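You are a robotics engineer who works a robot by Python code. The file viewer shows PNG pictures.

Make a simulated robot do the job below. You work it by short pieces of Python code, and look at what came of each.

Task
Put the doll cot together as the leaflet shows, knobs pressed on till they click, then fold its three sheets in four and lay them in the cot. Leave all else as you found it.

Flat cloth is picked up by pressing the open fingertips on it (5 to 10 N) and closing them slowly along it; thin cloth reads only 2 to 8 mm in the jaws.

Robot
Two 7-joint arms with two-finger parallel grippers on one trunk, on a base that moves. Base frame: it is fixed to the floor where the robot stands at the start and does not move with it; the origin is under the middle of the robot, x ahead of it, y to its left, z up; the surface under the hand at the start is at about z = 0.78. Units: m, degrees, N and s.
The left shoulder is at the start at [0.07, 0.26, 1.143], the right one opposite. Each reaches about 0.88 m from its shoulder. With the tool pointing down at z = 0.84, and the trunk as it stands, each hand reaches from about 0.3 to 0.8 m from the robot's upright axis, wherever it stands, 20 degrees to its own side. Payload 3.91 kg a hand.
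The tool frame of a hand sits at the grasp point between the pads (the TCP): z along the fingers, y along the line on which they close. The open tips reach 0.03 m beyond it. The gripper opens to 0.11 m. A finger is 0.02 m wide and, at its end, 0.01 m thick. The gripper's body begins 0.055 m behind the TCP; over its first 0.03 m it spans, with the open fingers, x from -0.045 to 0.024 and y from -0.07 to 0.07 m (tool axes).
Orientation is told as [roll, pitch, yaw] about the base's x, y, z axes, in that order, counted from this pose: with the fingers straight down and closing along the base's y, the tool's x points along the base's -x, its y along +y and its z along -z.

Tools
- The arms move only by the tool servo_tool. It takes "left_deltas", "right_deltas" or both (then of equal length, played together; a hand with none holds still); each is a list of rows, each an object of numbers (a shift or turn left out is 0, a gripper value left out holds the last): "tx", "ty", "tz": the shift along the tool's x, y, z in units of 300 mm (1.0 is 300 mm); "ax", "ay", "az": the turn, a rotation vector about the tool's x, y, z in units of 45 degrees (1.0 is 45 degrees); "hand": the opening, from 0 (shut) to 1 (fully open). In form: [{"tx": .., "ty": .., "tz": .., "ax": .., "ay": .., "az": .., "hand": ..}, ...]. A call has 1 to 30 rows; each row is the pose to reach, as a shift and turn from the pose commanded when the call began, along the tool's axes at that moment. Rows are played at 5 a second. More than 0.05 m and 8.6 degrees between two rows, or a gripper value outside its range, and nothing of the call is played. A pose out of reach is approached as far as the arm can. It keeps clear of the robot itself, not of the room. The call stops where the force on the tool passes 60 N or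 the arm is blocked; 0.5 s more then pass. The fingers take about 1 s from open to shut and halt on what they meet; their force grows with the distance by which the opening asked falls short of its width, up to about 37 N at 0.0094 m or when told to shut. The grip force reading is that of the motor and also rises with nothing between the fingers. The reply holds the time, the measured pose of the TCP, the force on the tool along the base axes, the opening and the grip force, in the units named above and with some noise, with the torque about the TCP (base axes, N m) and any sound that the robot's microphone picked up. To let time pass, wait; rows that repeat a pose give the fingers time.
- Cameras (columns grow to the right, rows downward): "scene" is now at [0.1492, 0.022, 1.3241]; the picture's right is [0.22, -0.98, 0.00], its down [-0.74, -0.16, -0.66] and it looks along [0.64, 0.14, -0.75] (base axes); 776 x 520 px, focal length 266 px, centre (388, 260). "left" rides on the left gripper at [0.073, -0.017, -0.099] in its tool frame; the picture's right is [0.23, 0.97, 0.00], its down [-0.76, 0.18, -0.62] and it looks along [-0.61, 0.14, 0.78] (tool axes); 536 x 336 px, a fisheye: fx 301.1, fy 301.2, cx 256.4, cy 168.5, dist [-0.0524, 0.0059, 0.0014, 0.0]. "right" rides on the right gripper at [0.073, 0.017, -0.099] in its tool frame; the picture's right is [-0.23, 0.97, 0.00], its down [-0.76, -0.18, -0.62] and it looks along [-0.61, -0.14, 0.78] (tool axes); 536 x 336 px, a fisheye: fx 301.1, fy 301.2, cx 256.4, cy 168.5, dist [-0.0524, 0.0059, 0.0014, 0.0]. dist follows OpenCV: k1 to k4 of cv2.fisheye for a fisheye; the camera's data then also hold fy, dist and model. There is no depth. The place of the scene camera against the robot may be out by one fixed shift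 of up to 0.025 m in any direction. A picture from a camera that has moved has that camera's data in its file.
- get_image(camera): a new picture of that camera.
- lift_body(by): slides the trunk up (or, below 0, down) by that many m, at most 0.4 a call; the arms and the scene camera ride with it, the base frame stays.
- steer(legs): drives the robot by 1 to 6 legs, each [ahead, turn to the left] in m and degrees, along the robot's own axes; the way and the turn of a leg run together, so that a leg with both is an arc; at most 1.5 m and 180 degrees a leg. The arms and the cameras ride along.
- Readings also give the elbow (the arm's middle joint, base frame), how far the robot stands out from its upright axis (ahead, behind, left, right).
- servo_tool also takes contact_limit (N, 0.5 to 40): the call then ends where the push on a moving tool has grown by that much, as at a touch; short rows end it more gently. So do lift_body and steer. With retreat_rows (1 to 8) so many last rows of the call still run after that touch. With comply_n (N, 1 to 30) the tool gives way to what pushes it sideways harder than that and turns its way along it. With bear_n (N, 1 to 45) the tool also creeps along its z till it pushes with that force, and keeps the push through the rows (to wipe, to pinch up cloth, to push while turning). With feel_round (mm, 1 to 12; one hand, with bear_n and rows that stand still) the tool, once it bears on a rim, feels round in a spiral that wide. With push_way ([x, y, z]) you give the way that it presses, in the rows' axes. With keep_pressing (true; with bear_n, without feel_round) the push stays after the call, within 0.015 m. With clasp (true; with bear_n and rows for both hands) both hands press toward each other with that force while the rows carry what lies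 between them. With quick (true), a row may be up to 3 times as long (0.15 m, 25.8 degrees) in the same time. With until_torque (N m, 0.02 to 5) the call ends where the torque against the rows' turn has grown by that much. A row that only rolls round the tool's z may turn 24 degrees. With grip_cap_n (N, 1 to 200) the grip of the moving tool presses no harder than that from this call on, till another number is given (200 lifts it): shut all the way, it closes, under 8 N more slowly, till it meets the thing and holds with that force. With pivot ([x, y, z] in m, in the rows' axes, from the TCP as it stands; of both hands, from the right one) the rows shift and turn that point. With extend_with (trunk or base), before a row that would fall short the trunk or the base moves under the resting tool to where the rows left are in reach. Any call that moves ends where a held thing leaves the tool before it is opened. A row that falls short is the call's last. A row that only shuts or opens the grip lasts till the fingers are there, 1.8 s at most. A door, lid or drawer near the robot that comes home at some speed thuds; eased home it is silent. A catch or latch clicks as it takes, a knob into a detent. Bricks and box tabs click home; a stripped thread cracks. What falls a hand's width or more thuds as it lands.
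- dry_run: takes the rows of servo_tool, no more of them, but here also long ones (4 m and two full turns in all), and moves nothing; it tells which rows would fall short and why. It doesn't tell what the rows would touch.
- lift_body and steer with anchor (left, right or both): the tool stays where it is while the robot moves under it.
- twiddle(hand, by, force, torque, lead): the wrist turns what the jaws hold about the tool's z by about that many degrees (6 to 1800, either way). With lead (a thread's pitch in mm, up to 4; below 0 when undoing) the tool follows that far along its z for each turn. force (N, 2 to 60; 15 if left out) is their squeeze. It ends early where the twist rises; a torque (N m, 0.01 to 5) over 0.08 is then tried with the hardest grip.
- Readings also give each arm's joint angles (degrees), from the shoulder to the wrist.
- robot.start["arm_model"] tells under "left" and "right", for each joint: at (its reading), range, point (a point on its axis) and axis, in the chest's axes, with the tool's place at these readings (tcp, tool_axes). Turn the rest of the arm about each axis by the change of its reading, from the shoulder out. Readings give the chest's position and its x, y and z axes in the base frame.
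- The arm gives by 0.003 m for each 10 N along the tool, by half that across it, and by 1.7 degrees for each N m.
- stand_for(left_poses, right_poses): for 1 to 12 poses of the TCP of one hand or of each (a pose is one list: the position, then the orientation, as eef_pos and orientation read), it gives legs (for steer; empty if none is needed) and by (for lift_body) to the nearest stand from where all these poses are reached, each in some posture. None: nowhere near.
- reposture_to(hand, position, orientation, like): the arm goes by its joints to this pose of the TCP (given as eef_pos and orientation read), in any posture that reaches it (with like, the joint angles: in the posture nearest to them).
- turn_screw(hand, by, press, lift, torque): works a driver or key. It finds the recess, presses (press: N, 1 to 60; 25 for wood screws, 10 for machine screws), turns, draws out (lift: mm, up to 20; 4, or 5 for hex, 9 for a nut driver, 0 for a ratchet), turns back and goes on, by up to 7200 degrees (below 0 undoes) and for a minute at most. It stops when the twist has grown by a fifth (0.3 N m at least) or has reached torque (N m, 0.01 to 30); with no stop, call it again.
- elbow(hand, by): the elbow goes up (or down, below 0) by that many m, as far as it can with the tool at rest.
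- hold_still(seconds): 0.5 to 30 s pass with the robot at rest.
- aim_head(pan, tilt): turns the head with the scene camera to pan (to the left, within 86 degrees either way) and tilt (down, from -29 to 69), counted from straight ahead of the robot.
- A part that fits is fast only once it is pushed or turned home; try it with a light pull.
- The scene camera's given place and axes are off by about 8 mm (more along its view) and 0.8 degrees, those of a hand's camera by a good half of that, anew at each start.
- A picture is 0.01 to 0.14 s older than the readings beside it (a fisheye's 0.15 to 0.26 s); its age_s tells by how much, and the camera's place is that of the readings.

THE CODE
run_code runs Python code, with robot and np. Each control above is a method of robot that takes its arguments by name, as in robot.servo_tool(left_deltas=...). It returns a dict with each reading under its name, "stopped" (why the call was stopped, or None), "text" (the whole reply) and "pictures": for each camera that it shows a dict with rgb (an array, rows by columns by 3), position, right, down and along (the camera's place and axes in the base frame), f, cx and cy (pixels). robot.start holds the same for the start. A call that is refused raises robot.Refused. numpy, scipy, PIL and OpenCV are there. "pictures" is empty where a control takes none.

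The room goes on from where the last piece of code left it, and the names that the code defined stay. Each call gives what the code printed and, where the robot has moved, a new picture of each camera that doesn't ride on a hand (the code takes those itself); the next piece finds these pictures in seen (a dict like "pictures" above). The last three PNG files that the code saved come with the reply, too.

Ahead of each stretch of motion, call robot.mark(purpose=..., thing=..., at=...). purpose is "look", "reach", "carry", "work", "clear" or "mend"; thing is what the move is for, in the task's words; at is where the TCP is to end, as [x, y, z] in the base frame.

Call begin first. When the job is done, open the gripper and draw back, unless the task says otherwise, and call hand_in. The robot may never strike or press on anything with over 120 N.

Request:
begin()

```text
The code runs in /workdir/runs/start0.
time_s: 0.0
left_eef_pos: [0.5007, 0.3045, 0.9894]
left_orientation: [0.0, 0.0, 0.0]
left_wrist_force: [0.0, 0.0, 0.0]
left_ft_torque: [0.0, 0.0, 0.0]
left_width: 0.11
left_grasp_force: 0.1
left_joint angles: [122.4, 39.3, -118.7, 109.3, -75.2, 20.8, 156.4]
left_elbow: [0.34, 0.479, 1.296]
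right_eef_pos: [0.3778, -0.0823, 1.0303]
right_orientation: [0.0, 0.0, 0.0]
right_wrist_force: [0.0, 0.0, 0.0]
right_ft_torque: [0.0, 0.0, 0.0]
right_width: 0.11
right_grasp_force: 0.1
right_joint angles: [143.0, 6.7, -124.4, 127.6, -38.4, 27.9, -152.6]
right_elbow: [0.312, -0.279, 1.435]
trunk travel left (down, up): [-0.653, 0.287]
robot x, y, heading: [-0.0014, -0.0039, 0.0]
stands out: [0.55, 0.28, 0.56, 0.36]
chest position: [0.0002, 0.0001, 1.1427]
chest axes: [[1.0, 0.0, -0.0002], [0.0, 1.0, -0.0001], [0.0002, 0.0001, 1.0]]
head pan, tilt: [12.5, 48.9]
at 0 s; pictures: scene
```

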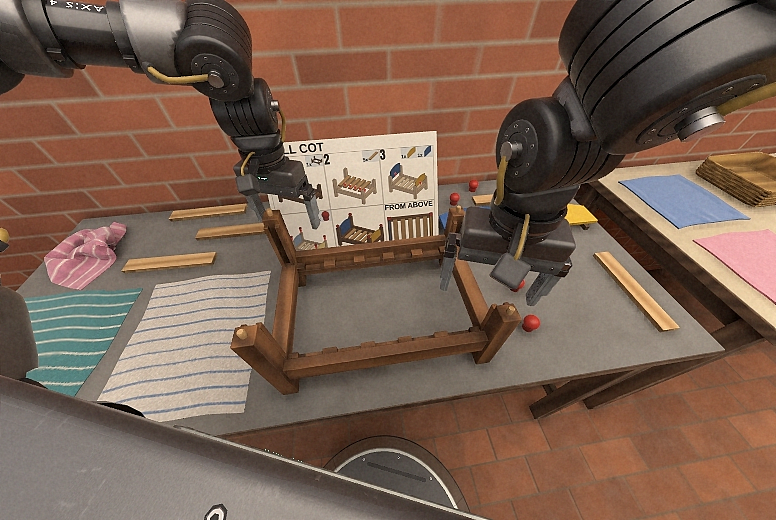

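```python
from PIL import Image
import json
print(robot.start.keys())
for k,v in robot.start.items():
    if k not in('pictures','text'): print(k, v)
def save(p,name,scale=1,box=None):
    im=Image.fromarray(np.array(p['rgb']).astype(np.uint8))
    if box: im=im.crop(box)
    if scale!=1: im=im.resize((int(im.width*scale),int(im.height*scale)),Image.LANCZOS)
    im.save(name)
P={}
for c in ['scene','left','right']:
    r=robot.get_image(camera=c)
    P[c]=r['pictures'][c]
    print({k:v for k,v in P[c].items() if k!='rgb'})
save(P['left'],'l.png',2);save(P['right'],'r.png',2);save(P['scene'],'s.png',5,(250,110,500,280))
```

```text
dict_keys(['stopped', 'text', 'time_s', 'left_eef_pos', 'left_orientation', 'left_wrist_force', 'left_ft_torque', 'left_width', 'left_grasp_force', 'left_joint angles', 'left_elbow', 'right_eef_pos', 'right_orientation', 'right_wrist_force', 'right_ft_torque', 'right_width', 'right_grasp_force', 'right_joint angles', 'right_elbow', 'trunk travel left (down, up)', 'robot x, y, heading', 'stands out', 'chest position', 'chest axes', 'head pan, tilt', 'pictures', 'arm_model'])
stopped None
time_s 0.0
left_eef_pos [0.5007, 0.3045, 0.9894]
left_orientation [0.0, 0.0, 0.0]
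left_wrist_force [0.0, 0.0, 0.0]
left_ft_torque [0.0, 0.0, 0.0]
left_width 0.11
left_grasp_force 0.1
left_joint angles [122.4, 39.3, -118.7, 109.3, -75.2, 20.8, 156.4]
left_elbow [0.34, 0.479, 1.296]
right_eef_pos [0.3778, -0.0823, 1.0303]
right_orientation [0.0, 0.0, 0.0]
right_wrist_force [0.0, 0.0, 0.0]
right_ft_torque [0.0, 0.0, 0.0]
right_width 0.11
right_grasp_force 0.1
right_joint angles [143.0, 6.7, -124.4, 127.6, -38.4, 27.9, -152.6]
right_elbow [0.312, -0.279, 1.435]
trunk travel left (down, up) [-0.653, 0.287]
robot x, y, heading [-0.0014, -0.0039, 0.0]
stands out [0.55, 0.28, 0.56, 0.36]
chest position [0.0002, 0.0001, 1.1427]
chest axes [[1.0, 0.0, -0.0002], [0.0, 1.0, -0.0001], [0.0002, 0.0001, 1.0]]
head pan, tilt [12.5, 48.9]
arm_model {'left': {'at': [122.41, 39.33, -118.71, 109.29, -75.23, 20.84, 156.39], 'range': [[-66.0, 170.0], [-23.0, 147.0], [-147.0, 147.0], [2.0, 144.0], [-84.0, 84.0], [-115.0, 115.0], [-172.0, 172.0]], 'point': [[0.0698, 0.1877, 0.0001], [0.0698, 0.26, 0.0001], [0.144, 0.3319, 0.0472], [0.3395, 0.4788, 0.1537], [0.4751, 0.2932, 0.1094], [0.5004, 0.3042, 0.0369], [0.5004, 0.3043, -0.0181]], 'axis': [[0.0, -1.0, -0.0001], [-0.5361, -0.0001, 0.8442], [-0.653, -0.6337, -0.4148], [0.2132, 0.3717, -0.9035], [-0.8565, -0.3739, -0.3559], [-0.4003, 0.9164, 0.0005], [0.0, -0.0005, 1.0]], 'slides': [False, False, False, False, False, False, False], 'tcp': [0.5004, 0.3043, -0.1531], 'tool_axes': [[-1.0, 0.0002, 0.0], [0.0002, 1.0, 0.0005], [0.0, 0.0005, -1.0]]}, 'right': {'at': [143.05, 6.75, -124.45, 127.58, -38.36, 27.94, -152.57], 'range': [[-66.0, 170.0], [-23.0, 147.0], [-147.0, 147.0], [2.0, 144.0], [-84.0, 84.0], [-115.0, 115.0], [-172.0, 172.0]], 'point': [[0.0698, -0.1879, 0.0001], [0.0698, -0.2603, 0.0001], [0.1376, -0.2736, 0.0902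], [0.3115, -0.2794, 0.2923], [0.3452, -0.0995, 0.1462], [0.3775, -0.0827, 0.0777], [0.3775, -0.0827, 0.0227]], 'axis': [[0.0, -1.0, -0.0001], [0.7993, 0.0001, -0.601], [0.5968, -0.1176, 0.7937], [-0.6191, 0.5617, 0.5488], [0.7842, 0.4062, 0.469], [-0.4603, 0.8877, 0.0009], [0.0001, 0.001, -1.0]], 'slides': [False, False, False, False, False, False, False], 'tcp': [0.3775, -0.0825, -0.1123], 'tool_axes': [[-1.0, 0.0003, -0.0001], [0.0003, 1.0, 0.001], [0.0001, 0.001, -1.0]]}}
{'position': array([0.1492, 0.022 , 1.3241]), 'right': array([ 2.159e-01, -9.764e-01,  1.000e-04]), 'down': array([-0.7354, -0.1627, -0.6578]), 'along': array([ 0.6423,  0.142 , -0.7532]), 'f': 265.5, 'cx': 388.0, 'cy': 260.0, 'age_s': 0.043}
{'position': array([0.4285, 0.2873, 1.0871]), 'right': array([-2.268e-01,  9.739e-01,  4.000e-04]), 'down': array([0.7621, 0.1773, 0.6226]), 'along': array([ 0.6064,  0.1415, -0.7825]), 'f': 301.1, 'cx': 256.4, 'cy': 168.5, 'fy': 301.2, 'dist': array([-0.0524,  0.0059,  0.0014,  0.    ]), 'model': 'fisheye', 'age_s': 0.224}
{'position': array([ 0.305 , -0.066 ,  1.1285]), 'right': array([2.276e-01, 9.738e-01, 3.000e-04]), 'down': array([ 0.762 , -0.1784,  0.6225]), 'along': array([ 0.6063, -0.1414, -0.7826]), 'f': 301.1, 'cx': 256.4, 'cy': 168.5, 'fy': 301.2, 'dist': array([-0.0524,  0.0059,  0.0014,  0.    ]), 'model': 'fisheye', 'age_s': 0.199}
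at 0 s; pictures: l.png, r.png, s.png
```

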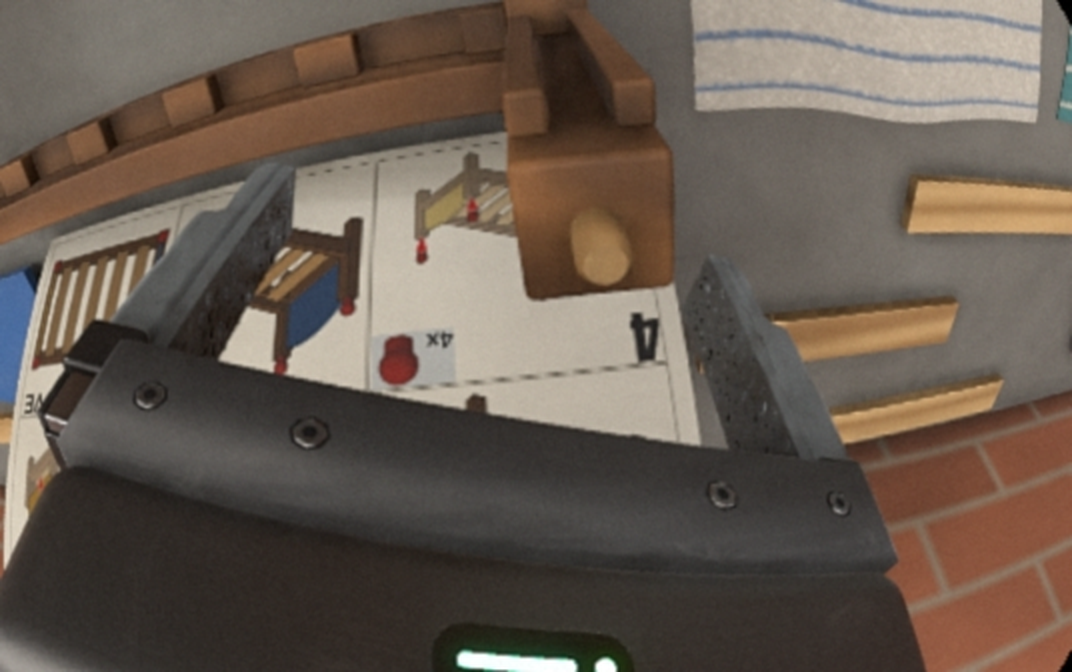

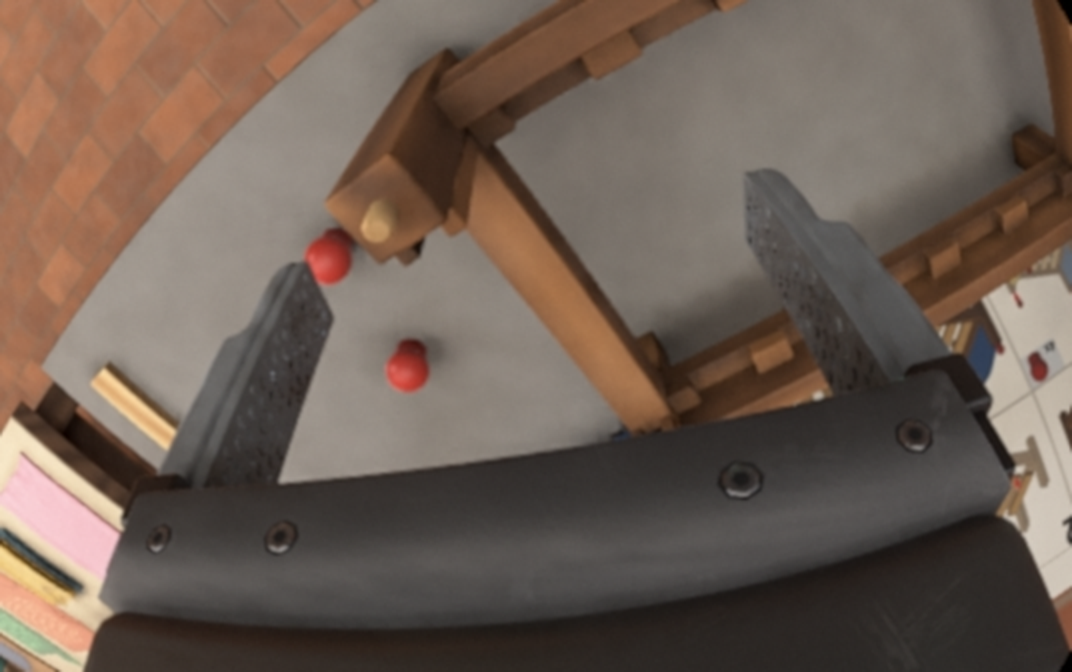

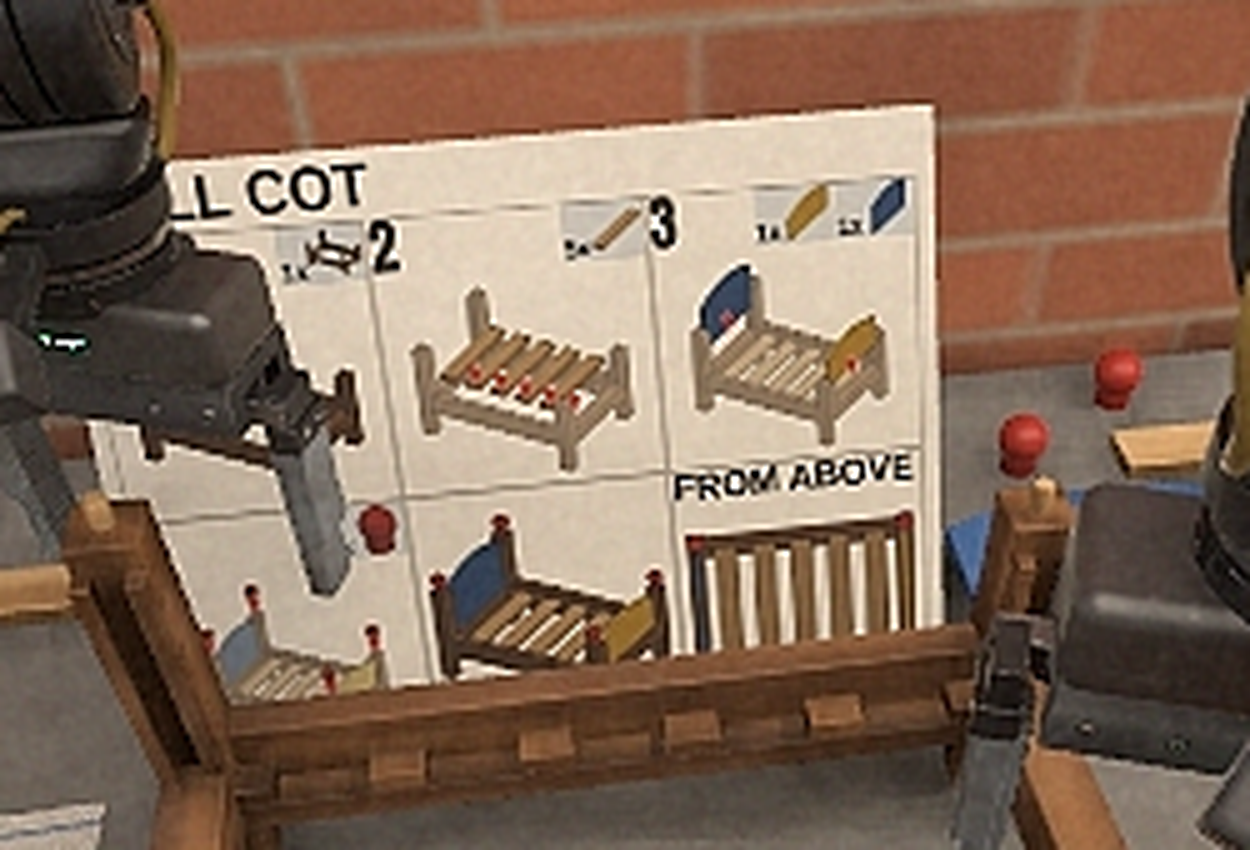

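```python
import cv2
from scipy.spatial.transform import Rotation as Rot
np.set_printoptions(precision=4,suppress=True)
def ray(p,u,v):
    if 'dist' in p and p.get('model')=='fisheye':
        K=np.array([[p['f'],0,p['cx']],[0,p['fy'],p['cy']],[0,0,1.]])
        xd=(u-p['cx'])/p['f']; yd=(v-p['cy'])/p['fy']
        td=np.hypot(xd,yd); k=p['dist']; t=td
        for i in range(20):
            t=td/(1+k[0]*t**2+k[1]*t**4+k[2]*t**6+k[3]*t**8)
        d=np.array([np.sin(t)*xd/max(td,1e-9),np.sin(t)*yd/max(td,1e-9),np.cos(t)])
    else:
        d=np.array([(u-p['cx'])/p['f'],(v-p['cy'])/p['f'],1.])
    w=d[0]*np.array(p['right'])+d[1]*np.array(p['down'])+d[2]*np.array(p['along'])
    return np.array(p['position'],float),w/np.linalg.norm(w)
def onz(p,u,v,z):
    o,d=ray(p,u,v); return o+d*(z-o[2])/d[2]
def proj(p,X):
    X=np.array(X,float)-p['position']
    x,y,z=X@p['right'],X@p['down'],X@p['along']
    if p.get('model')=='fisheye':
        r=np.hypot(x,y); t=np.arctan2(r,z); k=p['dist']
        td=t*(1+k[0]*t**2+k[1]*t**4+k[2]*t**6+k[3]*t**8)
        return np.array([p['cx']+p['f']*td*x/max(r,1e-9),p['cy']+p['fy']*td*y/max(r,1e-9)])
    return np.array([p['cx']+p['f']*x/z,p['cy']+p['f']*y/z])
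def tri(obs):
    A=np.zeros((3,3));b=np.zeros(3);rs=[]
    for p,u,v in obs:
        o,d=ray(p,u,v);M=np.eye(3)-np.outer(d,d);A+=M;b+=M@o;rs.append((o,M))
    X=np.linalg.solve(A,b)
    return X,[round(float(np.linalg.norm(M@(X-o)))*1000,1) for o,M in rs]
from PIL import ImageDraw
def zoom(p,name,box,scale=4,grid=20,pts=None):
    im=Image.fromarray(np.array(p['rgb']).astype(np.uint8)).crop(box)
    im=im.resize((int(im.width*scale),int(im.height*scale)),Image.BICUBIC)
    d=ImageDraw.Draw(im)
    if grid:
        for u in range((box[0]//grid+1)*grid,box[2],grid):
            x=(u-box[0]+.5)*scale; d.line([(x,0),(x,8)],fill=(0,255,255)); d.text((x+2,8),str(u),fill=(0,255,255))
            for v in range((box[1]//grid+1)*grid,box[3],grid):
                y=(v-box[1]+.5)*scale; d.line([(x-2,y),(x+2,y)],fill=(0,255,255)); d.line([(x,y-2),(x,y+2)],fill=(0,255,255))
        for v in range((box[1]//grid+1)*grid,box[3],grid):
            y=(v-box[1]+.5)*scale; d.line([(0,y),(8,y)],fill=(0,255,255)); d.text((10,y-5),str(v),fill=(0,255,255))
    if pts is not None:
        for X in pts:
            u,v=proj(p,X); x=(u-box[0]+.5)*scale;y=(v-box[1]+.5)*scale
            d.ellipse([x-3,y-3,x+3,y+3],outline=(0,255,0))
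    im.save(name)
S0=P['scene'];L0=P['left'];R0=P['right']
zoom(S0,'a.png',(0,170,300,440),4)
zoom(S0,'b.png',(210,190,560,410),4)
zoom(S0,'c.png',(430,140,776,380),4)
```

```text
at 0 s; pictures: a.png, b.png, c.png
```

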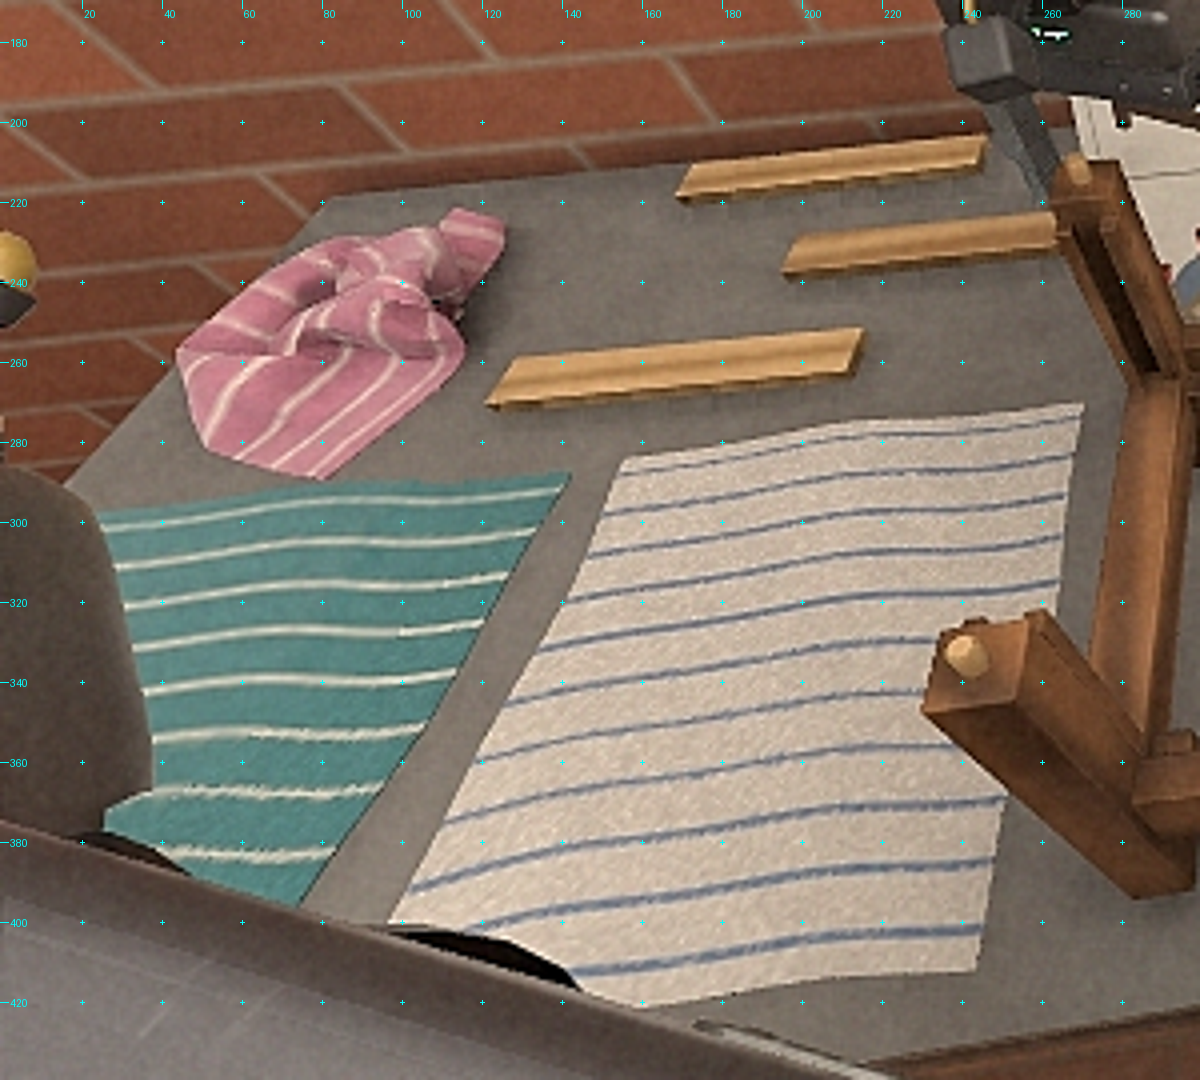

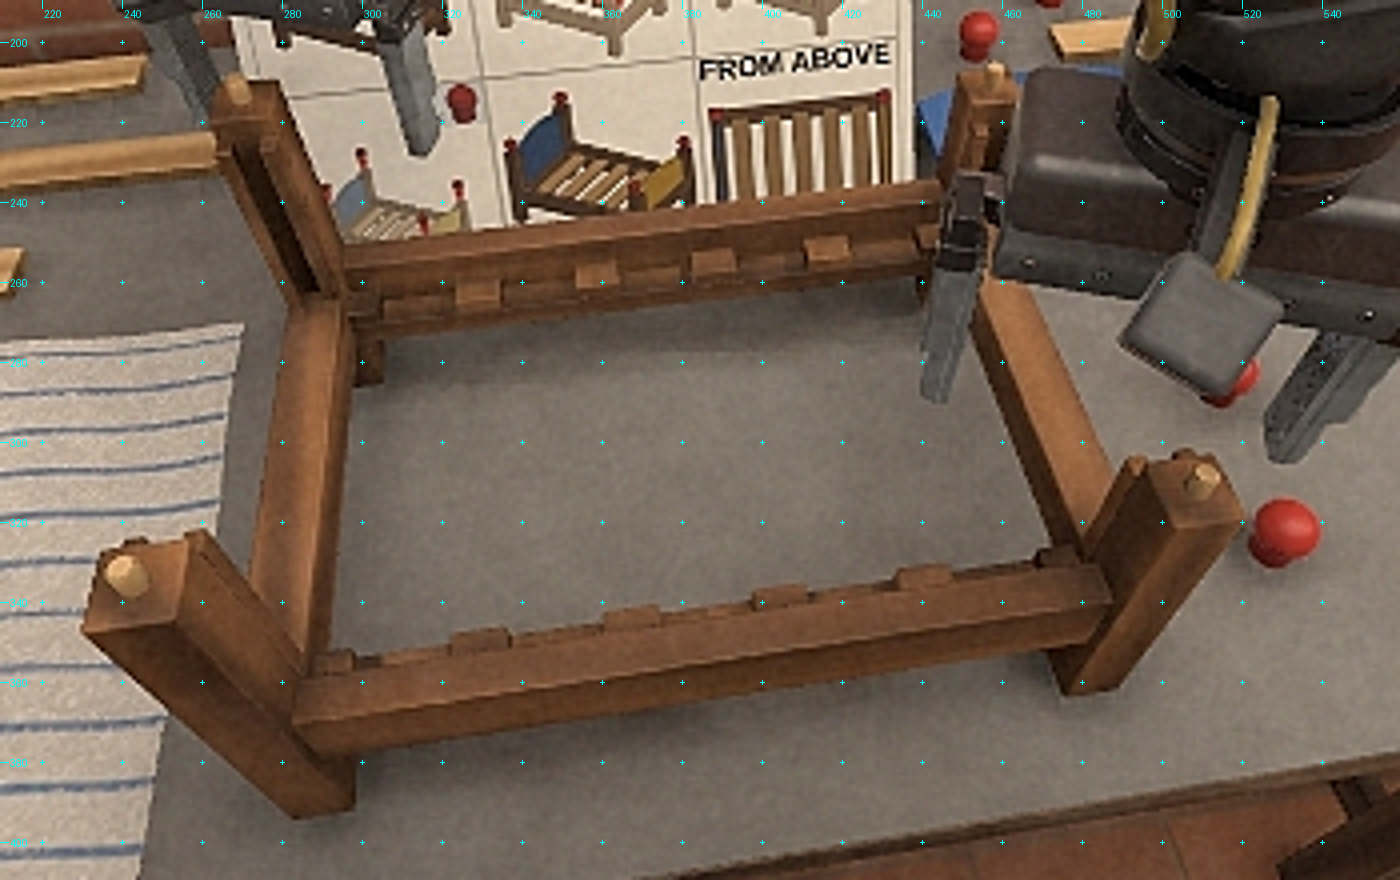

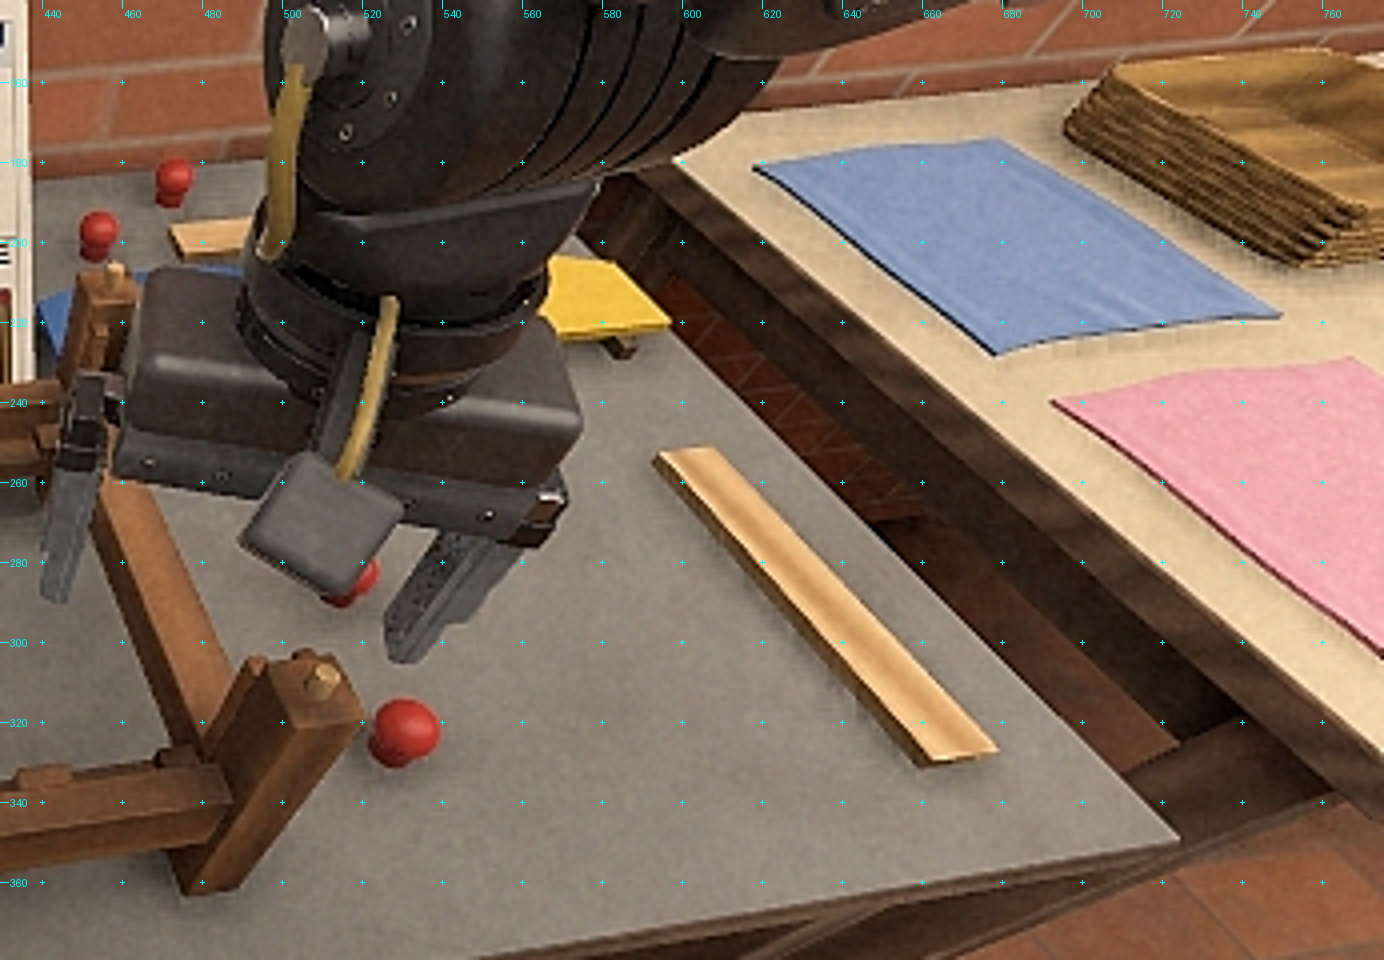

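```python
def show(p,d,z):
    for k,(u,v) in d.items(): print(k,onz(p,u,v,z))
show(S0,dict(tableFR=(724,349),tableBL=(82,219),tableF=(214,435),tableB=(440,184),tableL=(16,290),tableR=(575,200),
 w1=(155,284),w2=(270,270),w3=(243,412),w4=(96,400),w5=(160,421),t1=(142,287),t2=(75,395),t3=(25,297),
 p1=(44,258),p2=(80,289),p3=(125,224),p4=(115,258),
 legNL=(283,394),legNL2=(298,392),legNR=(476,363),legNR2=(489,361),legFL=(305,285)),0.78)
print()
show(S0,dict(s1a=(121,270),s1b=(212,261.5),s1c=(215,251.5),s1d=(128,259),s2a=(195,237),s2d=(199,228),s2b=(263,230),s3a=(168.5,218),s3d=(173,210.5),s3b=(245,209),s3c=(246,203.5),
 s4a=(593,253),s4b=(607,251),s4c=(679,327),s4d=(662,329),s5=(472,196),s5b=(476,203)),0.788)
show(S0,dict(k1=(531,322),k2=(517,282),k3=(454,197),k4=(473,183)),0.81)
# triangulate
print(tri([(S0,531,322),(R0,164.5,129.5)]))
print(tri([(S0,510,309.5),(R0,188,113)]))
print(tri([(S0,268,211),(L0,301,129)]))
print(tri([(S0,270,270.3),(L0,348,54.5)]))
print(tri([(S0,155,284),(L0,518,60.5)]))
print(tri([(S0,215,251.5),(L0,454,116)]))
print(tri([(S0,724,349),(R0,22,185)]))
```

```text
tableFR [ 0.5231 -0.6197  0.78  ]
tableBL [0.5725 1.101  0.78  ]
tableF [0.1566 0.3313 0.78  ]
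tableB [1.0114 0.0194 0.78  ]
tableL [0.318  1.0026 0.78  ]
tableR [ 1.0138 -0.4361  0.78  ]
w1 [0.4078 0.6809 0.78  ]
w2 [0.5119 0.4205 0.78  ]
w3 [0.199  0.3023 0.78  ]
w4 [0.1576 0.5809 0.78  ]
w5 [0.1544 0.4384 0.78  ]
t1 [0.393  0.7054 0.78  ]
t2 [0.1561 0.6274 0.78  ]
t3 [0.3067 0.9584 0.78  ]
p1 [0.4168 1.0459 0.78  ]
p2 [0.3546 0.8508 0.78  ]
p3 [0.5819 0.9488 0.78  ]
p4 [0.4588 0.8561 0.78  ]
legNL [0.2423 0.2456 0.78  ]
legNL2 [0.2517 0.2195 0.78  ]
legNR [ 0.3804 -0.1101  0.78  ]
legNR2 [ 0.3903 -0.136   0.78  ]
legFL [0.4866 0.3103 0.78  ]

s1a [0.4231 0.7922 0.788 ]
s1b [0.4998 0.5803 0.788 ]
s1c [0.5337 0.5956 0.788 ]
s1d [0.4588 0.8066 0.788 ]
s2a [0.5719 0.6887 0.788 ]
s2d [0.6083 0.7034 0.788 ]
s2b [0.6417 0.5116 0.788 ]
s3a [0.6283 0.8271 0.788 ]
s3d [0.6631 0.8406 0.788 ]
s3b [0.7198 0.6199 0.788 ]
s3c [0.7465 0.6329 0.788 ]
s4a [ 0.7528 -0.4207  0.788 ]
s4b [ 0.7693 -0.4606  0.788 ]
s4c [ 0.5536 -0.5434  0.788 ]
s4d [ 0.5402 -0.5048  0.788 ]
s5 [ 0.9497 -0.0931  0.788 ]
s5b [ 0.9129 -0.1065  0.788 ]
k1 [ 0.4819 -0.2172  0.81  ]
k2 [ 0.586  -0.1982  0.81  ]
k3 [ 0.8987 -0.0315  0.81  ]
k4 [ 0.9945 -0.0908  0.81  ]
(array([ 0.3979, -0.1576,  0.9406]), [1.1, 1.1])
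(array([ 0.341 , -0.0903,  1.0476]), [5.5, 5.5])
(array([0.4575, 0.302 , 1.0363]), [1.6, 1.6])
(array([0.4817, 0.3871, 0.8244]), [0.5, 0.5])
(array([0.3925, 0.6382, 0.8076]), [5.9, 5.9])
(array([0.5013, 0.5426, 0.831 ]), [4.8, 4.8])
(array([ 0.4966, -0.5804,  0.8081]), [6.1, 6.1])
at 0 s; pictures: none, as the robot has not moved
```

```python
AM=robot.start['arm_model']
def fk(hand,q):
    m=AM[hand]; R=np.eye(3); t=np.zeros(3); pts=[]
    for i in range(7):
        ax=np.array(m['axis'][i]);ax/=np.linalg.norm(ax); p=np.array(m['point'][i])
        pts.append(R@p+t)
        Ri=Rot.from_rotvec(ax*np.radians(q[i]-m['at'][i])).as_matrix()
        t=R@(p-Ri@p)+t; R=R@Ri
    TA=np.array(m['tool_axes']).T
    return R@np.array(m['tcp'])+t, R@TA, pts
for h in ['left','right']:
    p,R,pts=fk(h,[0,0,0,0,0,0,0]); print(h,p,R,np.array(pts))
    p,R,pts=fk(h,[90,0,0,2,0,0,0]); print(h,p,R,np.array(pts))
# post heights
for nm,(ub,vb),(ut,vt) in [('NL',(283,394),(230.5,346.5)),('NL2',(298,392),(254,345)),('NR',(476,363),(502,321.5)),('NR2',(489,361),(520,318.5))]:
    B=onz(S0,ub,vb,0.78);o,d=ray(S0,ut,vt)
    s=np.dot(B[:2]-o[:2],d[:2])/np.dot(d[:2],d[:2]); print(nm,B,o+s*d)
for z in (0.94,0.96,0.98):
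    print(z,[onz(L0,u/2,v/2,z) for u,v in [(510,150),(672,147),(673,283),(527,299)]], onz(S0,263,219,z),onz(S0,279,210,z))
```

```text
left [ 0.0699  0.2599 -0.878 ] [[-1.     -0.0001  0.0002]
 [-0.0001  1.     -0.    ]
 [-0.0002 -0.     -1.    ]] [[ 0.0698  0.1877  0.0001]
 [ 0.0698  0.26    0.0001]
 [ 0.0698  0.2599 -0.1134]
 [ 0.1008  0.2599 -0.3784]
 [ 0.0699  0.2599 -0.6104]
 [ 0.0699  0.26   -0.688 ]
 [ 0.0699  0.2599 -0.743 ]]
left [0.9486 0.2598 0.0177] [[ 0.0351  0.0002  0.9994]
 [ 0.      1.     -0.0002]
 [-0.9994  0.      0.0351]] [[0.0698 0.1877 0.0001]
 [0.0698 0.26   0.0001]
 [0.1833 0.2599 0.0001]
 [0.4483 0.2598 0.0311]
 [0.6812 0.2599 0.0083]
 [0.7588 0.2599 0.011 ]
 [0.8137 0.2599 0.013 ]]
right [ 0.0699 -0.26   -0.878 ] [[-1.     -0.0001  0.0001]
 [-0.0001  1.      0.0002]
 [-0.0001  0.0002 -1.    ]] [[ 0.0698 -0.1879  0.0001]
 [ 0.0698 -0.2603  0.0001]
 [ 0.0698 -0.2602 -0.1135]
 [ 0.1008 -0.2602 -0.3783]
 [ 0.0698 -0.2602 -0.6105]
 [ 0.0698 -0.2601 -0.688 ]
 [ 0.0699 -0.2601 -0.743 ]]
right [ 0.9487 -0.2601  0.0176] [[ 0.035  -0.0001  0.9994]
 [ 0.      1.      0.0001]
 [-0.9994  0.      0.035 ]] [[ 0.0698 -0.1879  0.0001]
 [ 0.0698 -0.2603  0.0001]
 [ 0.1833 -0.2602  0.0001]
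 [ 0.4482 -0.2602  0.0311]
 [ 0.6813 -0.2602  0.0083]
 [ 0.7588 -0.2602  0.011 ]
 [ 0.8138 -0.2601  0.0129]]
NL [0.2423 0.2456 0.78  ] [0.2413 0.2461 0.9997]
NL2 [0.2517 0.2195 0.78  ] [0.2505 0.2201 0.9964]
NR [ 0.3804 -0.1101  0.78  ] [ 0.3818 -0.1077  0.9511]
NR2 [ 0.3903 -0.136   0.78  ] [ 0.3914 -0.1343  0.9539]
0.94 [array([0.4826, 0.2992, 0.94  ]), array([0.4707, 0.3403, 0.94  ]), array([0.5115, 0.356 , 0.94  ]), array([0.5275, 0.3147, 0.94  ])] [0.5348 0.3915 0.94  ] [0.5716 0.372  0.94  ]
0.96 [array([0.4753, 0.2976, 0.96  ]), array([0.4649, 0.3331, 0.96  ]), array([0.5002, 0.3467, 0.96  ]), array([0.514, 0.311, 0.96 ])] [0.5147 0.3722 0.96  ] [0.5496 0.3538 0.96  ]
0.98 [array([0.4679, 0.296 , 0.98  ]), array([0.4592, 0.3259, 0.98  ]), array([0.4889, 0.3373, 0.98  ]), array([0.5006, 0.3073, 0.98  ])] [0.4946 0.353  0.98  ] [0.5276 0.3356 0.98  ]
at 0 s; pictures: none, as the robot has not moved
```

```python
from scipy.spatial.transform import Slerp
RD=np.diag([-1.,1,-1])
def ori(r,p,y): return Rot.from_euler('xyz',[r,p,y],degrees=True).as_matrix()@RD
def eul(R): return Rot.from_matrix(R@RD.T).as_euler('xyz',degrees=True)
ST={'last':robot.start}
CMD={}
def meas(h):
    r=ST['last']; return np.array(r[h+'_eef_pos'],float),ori(*r[h+'_orientation'])
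for h in('left','right'): CMD[h]=list(meas(h))+[1.0]
def ang(R1,R2): return np.degrees(np.linalg.norm(Rot.from_matrix(R1.T@R2).as_rotvec()))
def sync(h):
    p,R=meas(h); CMD[h][0]=p;CMD[h][1]=R
def status(r=None,hands=('left','right')):
    r=r or ST['last']
    print('t',r.get('time_s'),'stopped:',r.get('stopped'),'base',r.get('robot x, y, heading'),'chest z',r['chest position'][2])
    for h in hands:
        print(' ',h,r[h+'_eef_pos'],r[h+'_orientation'],'F',r[h+'_wrist_force'],'T',r[h+'_ft_torque'],'w',r[h+'_width'],'gf',r[h+'_grasp_force'],'q',r[h+'_joint angles'],'el',r[h+'_elbow'])
    known=('time_s','left_','right_','trunk travel','robot x','stands out','chest ','head pan')
    ex=[l for l in r['text'].split('\n') if not l.startswith(known)]
    if ex: print('  >>',' | '.join(ex))
def plan(h,wps,v=0.042,w=7.5,k=2,n=None,start=None):
    """wps: list of (pos,R or None,opening or None[,speed]); returns absolute rows"""
    p0,R0_,g0=start or CMD[h]
    Ps=[np.array(p0)];Rs=[R0_];Gs=[g0];T=[0.]
    for wp in wps:
        p=Ps[-1] if wp[0] is None else np.array(wp[0],float)
        R=Rs[-1] if len(wp)<2 or wp[1] is None else wp[1]
        g=Gs[-1] if len(wp)<3 or wp[2] is None else wp[2]
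        vv=wp[3] if len(wp)>3 else v
        T.append(T[-1]+max(np.linalg.norm(p-Ps[-1])/vv,ang(Rs[-1],R)/w,abs(g-Gs[-1])/0.25,0.05))
        Ps.append(p);Rs.append(R);Gs.append(g)
    T=np.array(T);Ps=np.array(Ps)
    N=int(np.ceil(T[-1]+k-1e-6))
    if n is not None: N=max(N,n)
    N=max(N,1)
    T=T*max(N-k,1e-3)/T[-1]
    sl=Slerp(T,Rot.from_matrix(Rs)); out=[]
    for i in range(1,N+1):
        ts=np.clip(i-np.linspace(0,k,9),0,T[-1])
        p=np.array([np.interp(ts,T,Ps[:,j]).mean() for j in range(3)])
        out.append((p,sl(ts).mean().as_matrix(),float(np.interp(ts,T,Gs).mean())))
    return out
def torows(h,abs_rows,base=None):
    p0,R0_=(base or CMD[h])[:2]; rows=[]
    for p,R,g in abs_rows:
        t=R0_.T@(p-p0)/0.3; a=Rot.from_matrix(R0_.T@R).as_rotvec()/np.radians(45)
        rows.append(dict(tx=float(t[0]),ty=float(t[1]),tz=float(t[2]),ax=float(a[0]),ay=float(a[1]),az=float(a[2]),hand=float(np.clip(g,0,1))))
    return rows
def play(AR,quiet=False,**kw):
    N=len(next(iter(AR.values()))); nch=int(np.ceil(N/30)); cs=int(np.ceil(N/nch))
    for i in range(0,N,cs):
        args={h+'_deltas':torows(h,a[i:i+cs]) for h,a in AR.items()}
        r=robot.servo_tool(**args,**kw); ST['last']=r
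        for h,a in AR.items():
            CMD[h]=list(a[i:i+cs][-1]); p,R=meas(h)
            if r['stopped'] or 'bear_n' in kw or 'comply_n' in kw or np.linalg.norm(p-CMD[h][0])>0.008 or ang(R,CMD[h][1])>3:
                sync(h)
        if r['stopped']: break
    if not quiet: status(r,list(AR))
    return r
def plans(left=None,right=None,v=0.042,w=7.5,k=2,hold=0):
    W={h:x for h,x in(('left',left),('right',right)) if x}
    n=max(len(plan(h,x,v,w,k)) for h,x in W.items())
    AR={h:plan(h,x,v,w,k,n) for h,x in W.items()}
    return {h:a+[a[-1]]*hold for h,a in AR.items()}
def go(left=None,right=None,v=0.042,w=7.5,k=2,hold=0,quiet=False,**kw):
    return play(plans(left,right,v,w,k,hold),quiet,**kw)
def dry(left=None,right=None):
    AR=plans(left,right)
    N=len(next(iter(AR.values()))); idx=sorted(set(np.linspace(0,N-1,min(N,30)).round().astype(int)))
    r=robot.dry_run(**{h+'_deltas':torows(h,[a[i] for i in idx]) for h,a in AR.items()})
    print(N,'rows:',r['text'][:900])
def pic(c):
    return robot.get_image(camera=c)['pictures'][c]
TH=21.
dry(left=[([0.50,0.305,1.08],),([0.46,0.66,0.98],ori(0,0,TH+90))])
dry(left=[([0.50,0.305,1.08],),([0.46,0.66,0.98],ori(0,0,TH-90))])
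dry(right=[([0.42,-0.2,1.06],),([0.63,-0.47,0.96],ori(0,0,TH))])
```

```text
19 rows: left hand would fall short: row 9, 10, 11, 12, 13, 14, 15, 16, 17, 18, 19 (row 9: joint 5, 7 at its end (1 is at the shoulder); short by 0.012 m and 4.0 degrees; another posture of the arm reaches the last pose; with extend_with the robot looks for a place from which the rows are in reach)
14 rows: every row is in reach
14 rows: right hand would fall short: row 5, 6, 7, 8, 9, 10, 11, 12, 13, 14 (row 5: joint 3, 7 at its end (1 is at the shoulder); short by 0.036 m and 2.0 degrees; another posture of the arm reaches the last pose; with extend_with the robot looks for a place from which the rows are in reach)
at 0 s; pictures: scene
```

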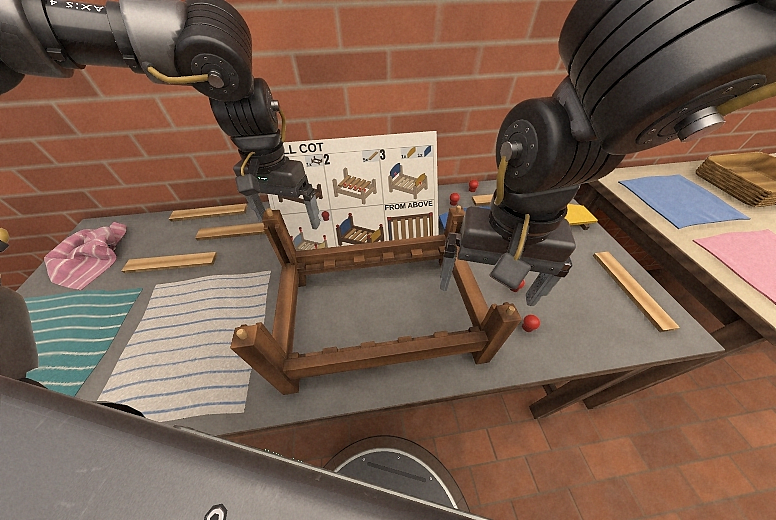

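```python
L=[([0.50,0.305,1.075],),([0.48,0.50,1.05],ori(0,0,-40),0.8),([0.465,0.665,0.93],ori(0,0,-69),0.7)]
R=[([0.40,-0.12,1.07],ori(0,0,-20)),([0.56,-0.38,1.04],ori(0,0,-110),0.8),([0.63,-0.465,0.93],ori(0,0,-159),0.7)]
dry(left=L,right=R)
```

```text
24 rows: every row is in reach
at 0 s; pictures: scene
```

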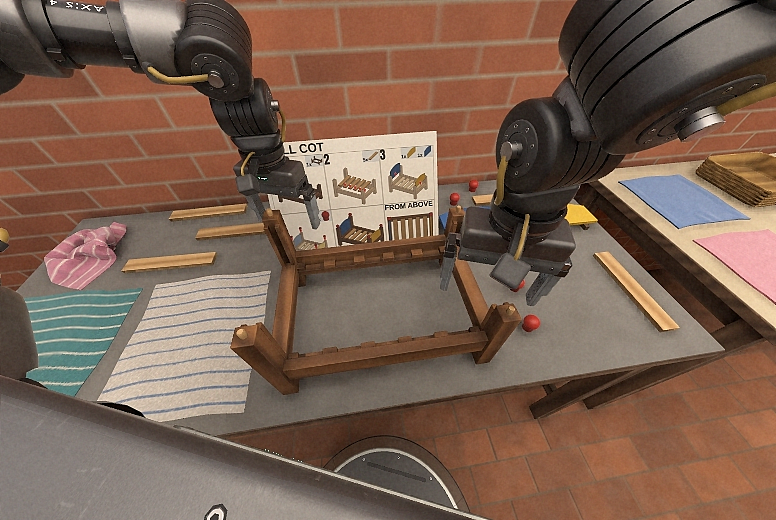

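```python
print(tri([(S0,325,215),(L0,199,180)]))
print(tri([(S0,349.5,214),(L0,140,183)]))
print(tri([(S0,430,213),(L0,28,133)]))
print(tri([(S0,388.5,218),(L0,18,181)]))
print(tri([(S0,324,235.5),(L0,210.5,127)]))
for nm,X,uv in [('L right finger',[0.5007,0.3045-0.06,0.9594],(314.5,227)),('R left finger',[0.3778,-0.0823+0.06,1.0003],(443,289)),('R right finger',[0.3778,-0.0823-0.06,1.0003],(531,304))]:
    print(nm,proj(S0,X),uv)
```

```text
(array([0.5931, 0.2761, 0.9155]), [8.2, 8.2])
(array([0.6184, 0.2239, 0.9065]), [8.8, 8.8])
(array([0.6463, 0.0438, 0.8809]), [41.5, 41.5])
(array([0.5957, 0.1194, 0.9445]), [1.7, 1.7])
(array([0.5647, 0.2759, 0.8778]), [7.1, 7.1])
L right finger [317.4419 232.6573] (314.5, 227)
R left finger [451.9374 295.9761] (443, 289)
R right finger [539.5773 311.7542] (531, 304)
at 0 s; pictures: none, as the robot has not moved
```

```python
L=[([0.50,0.305,1.085],),([0.465,0.50,1.06],ori(0,0,-40),0.8),([0.465,0.665,0.93],ori(0,0,-69),0.7)]
robot.mark(purpose='reach',thing='slats',at=[0.465,0.665,0.93])
r=go(left=L,right=R)
S1=pic('scene');L1=pic('left');R1=pic('right')
ST1=r
save(L1,'l.png',2);save(R1,'r.png',2);zoom(S1,'s.png',(400,130,700,350),4)
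```

```text
t 5.5 stopped: None base [-0.0014, -0.0039, 0.0] chest z 1.1429
  left [0.4651, 0.6648, 0.9301] [-0.2, -0.1, -68.8] F [0.0, -0.4, 0.1] T [0.05, 0.0, 0.0] w 0.0768 gf 0.0 q [125.2, 62.7, -143.3, 67.7, -76.2, 22.3, 21.6] el [0.239, 0.588, 1.232]
  right [0.6301, -0.4651, 0.9294] [-0.2, -0.1, -159.2] F [-0.2, 0.1, -0.4] T [-0.02, -0.03, 0.01] w 0.0768 gf 0.1 q [110.2, 32.9, -135.7, 56.7, -69.8, 32.8, -88.1] el [0.387, -0.448, 1.236]
  >> left joints allow a turn about the tool's z of: [190.0, -150.0] | right joints allow a turn about the tool's z of: [270.0, -90.0]
at 6 s; pictures: scene, l.png, r.png, s.png
```

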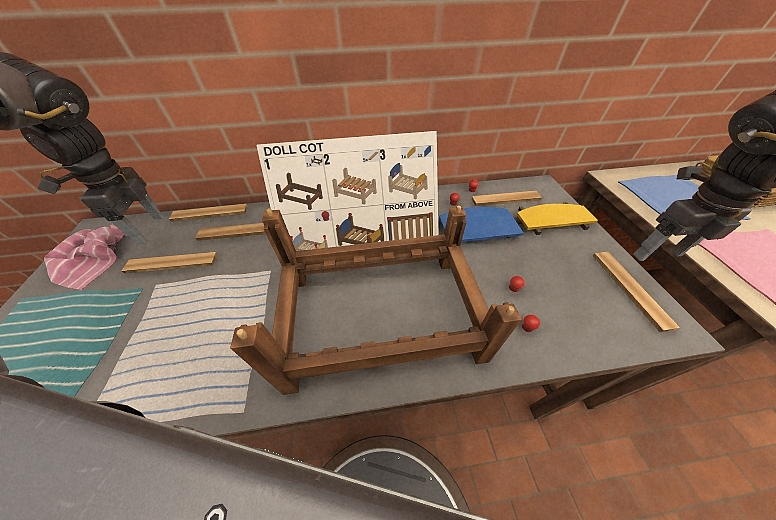

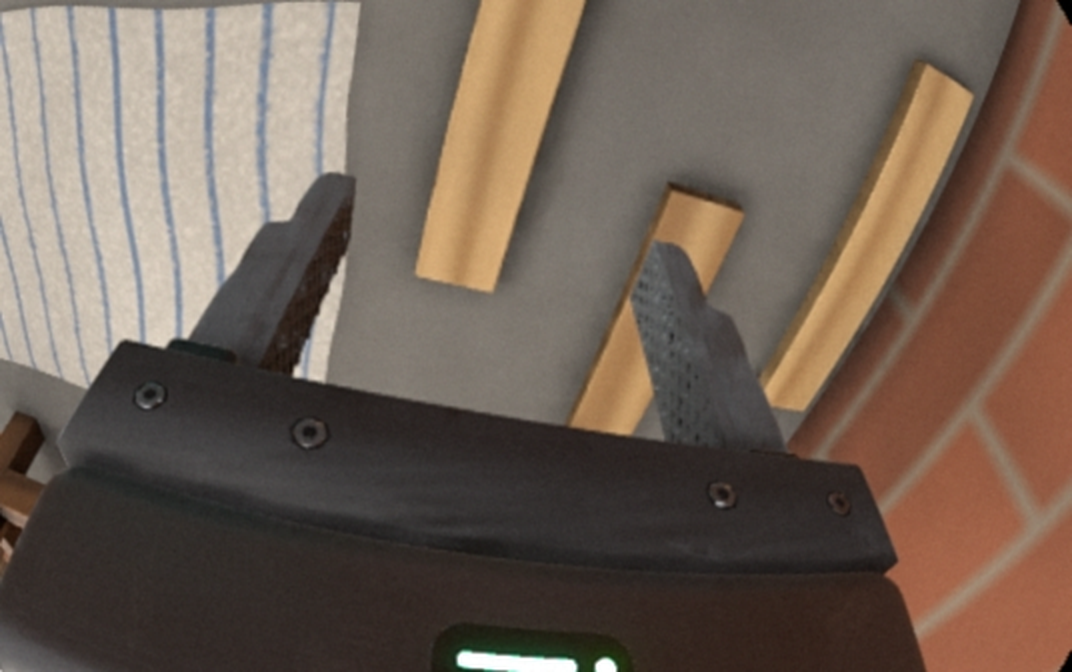

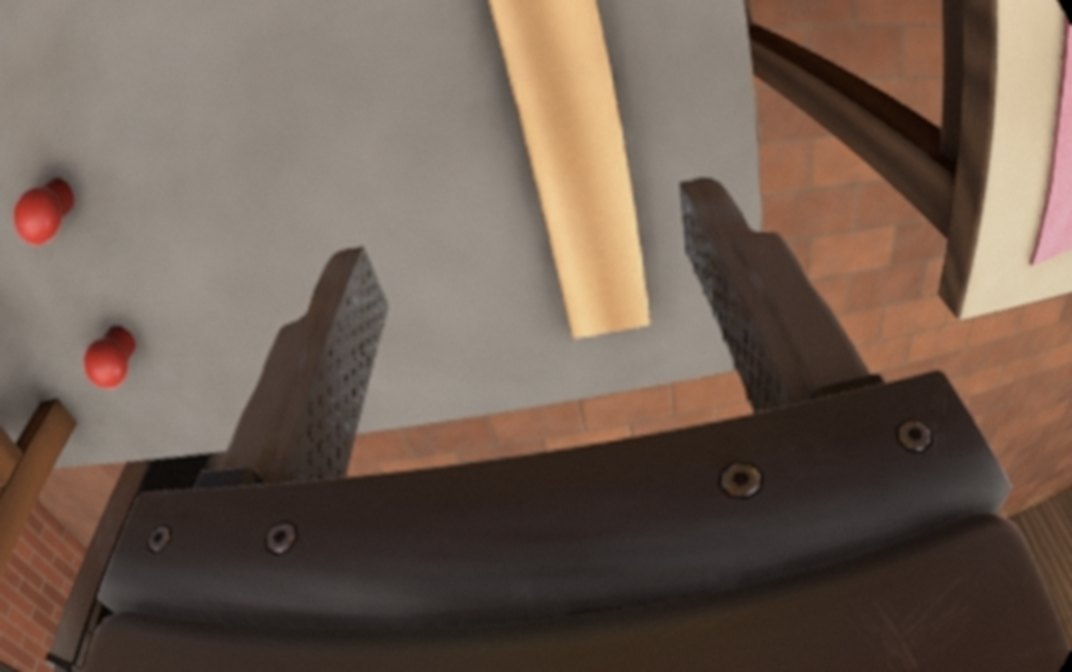

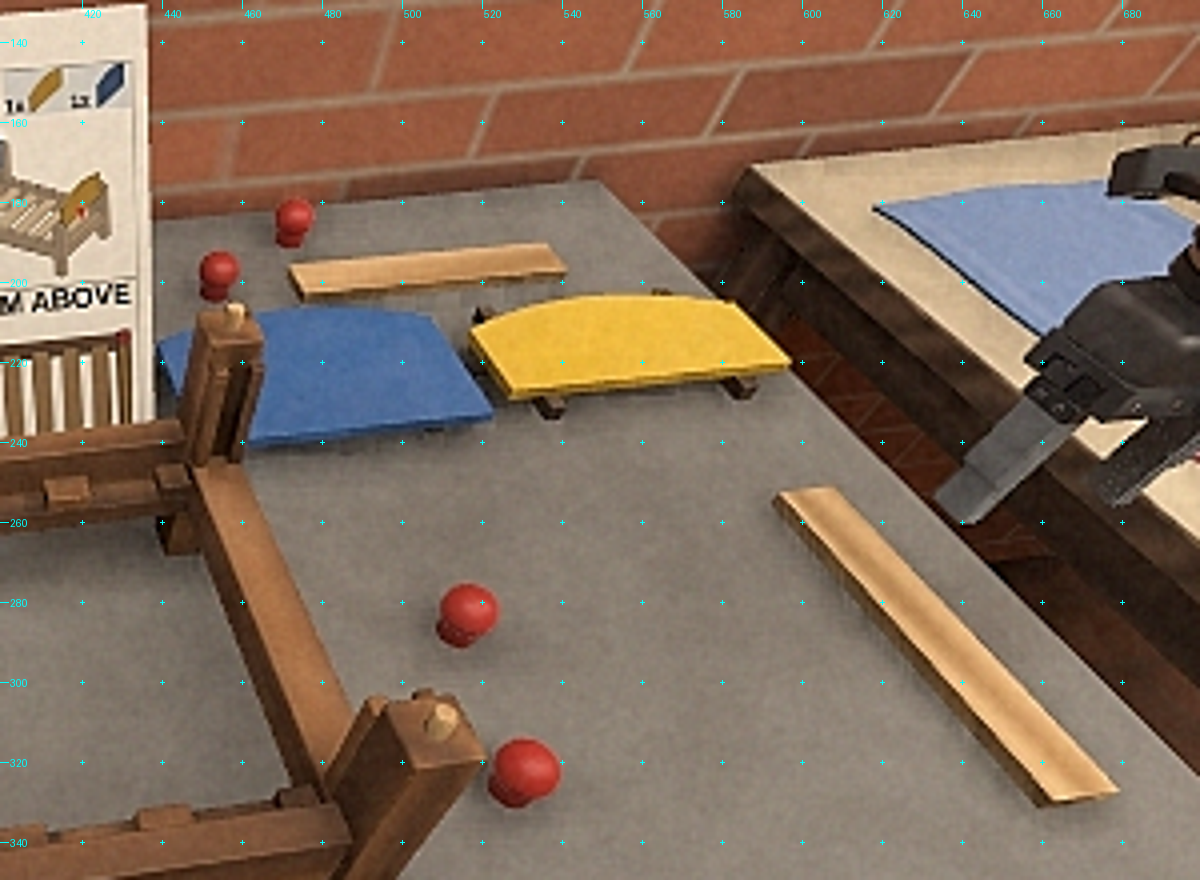

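```python
def picn(c,n=5):
    ps=[pic(c) for i in range(n)]
    p=dict(ps[-1]); p['rgb']=np.clip(np.mean([np.array(q['rgb'],float) for q in ps],0)+.5,0,255).astype(np.uint8)
    if c!='scene': p['tool']=meas(c)
    p['cam']=c
    return p
S1=picn('scene',8);L1=picn('left');R1=picn('right')
print(robot.get_image(camera='scene').keys())
zoom(S1,'a.png',(250,125,450,260),7,grid=0)
zoom(S1,'b.png',(425,170,615,260),7,grid=10)
zoom(S1,'c.png',(220,195,530,400),4.5,grid=10)
```

```text
dict_keys(['stopped', 'text', 'taken', 'pictures'])
at 6 s; pictures: a.png, b.png, c.png
```

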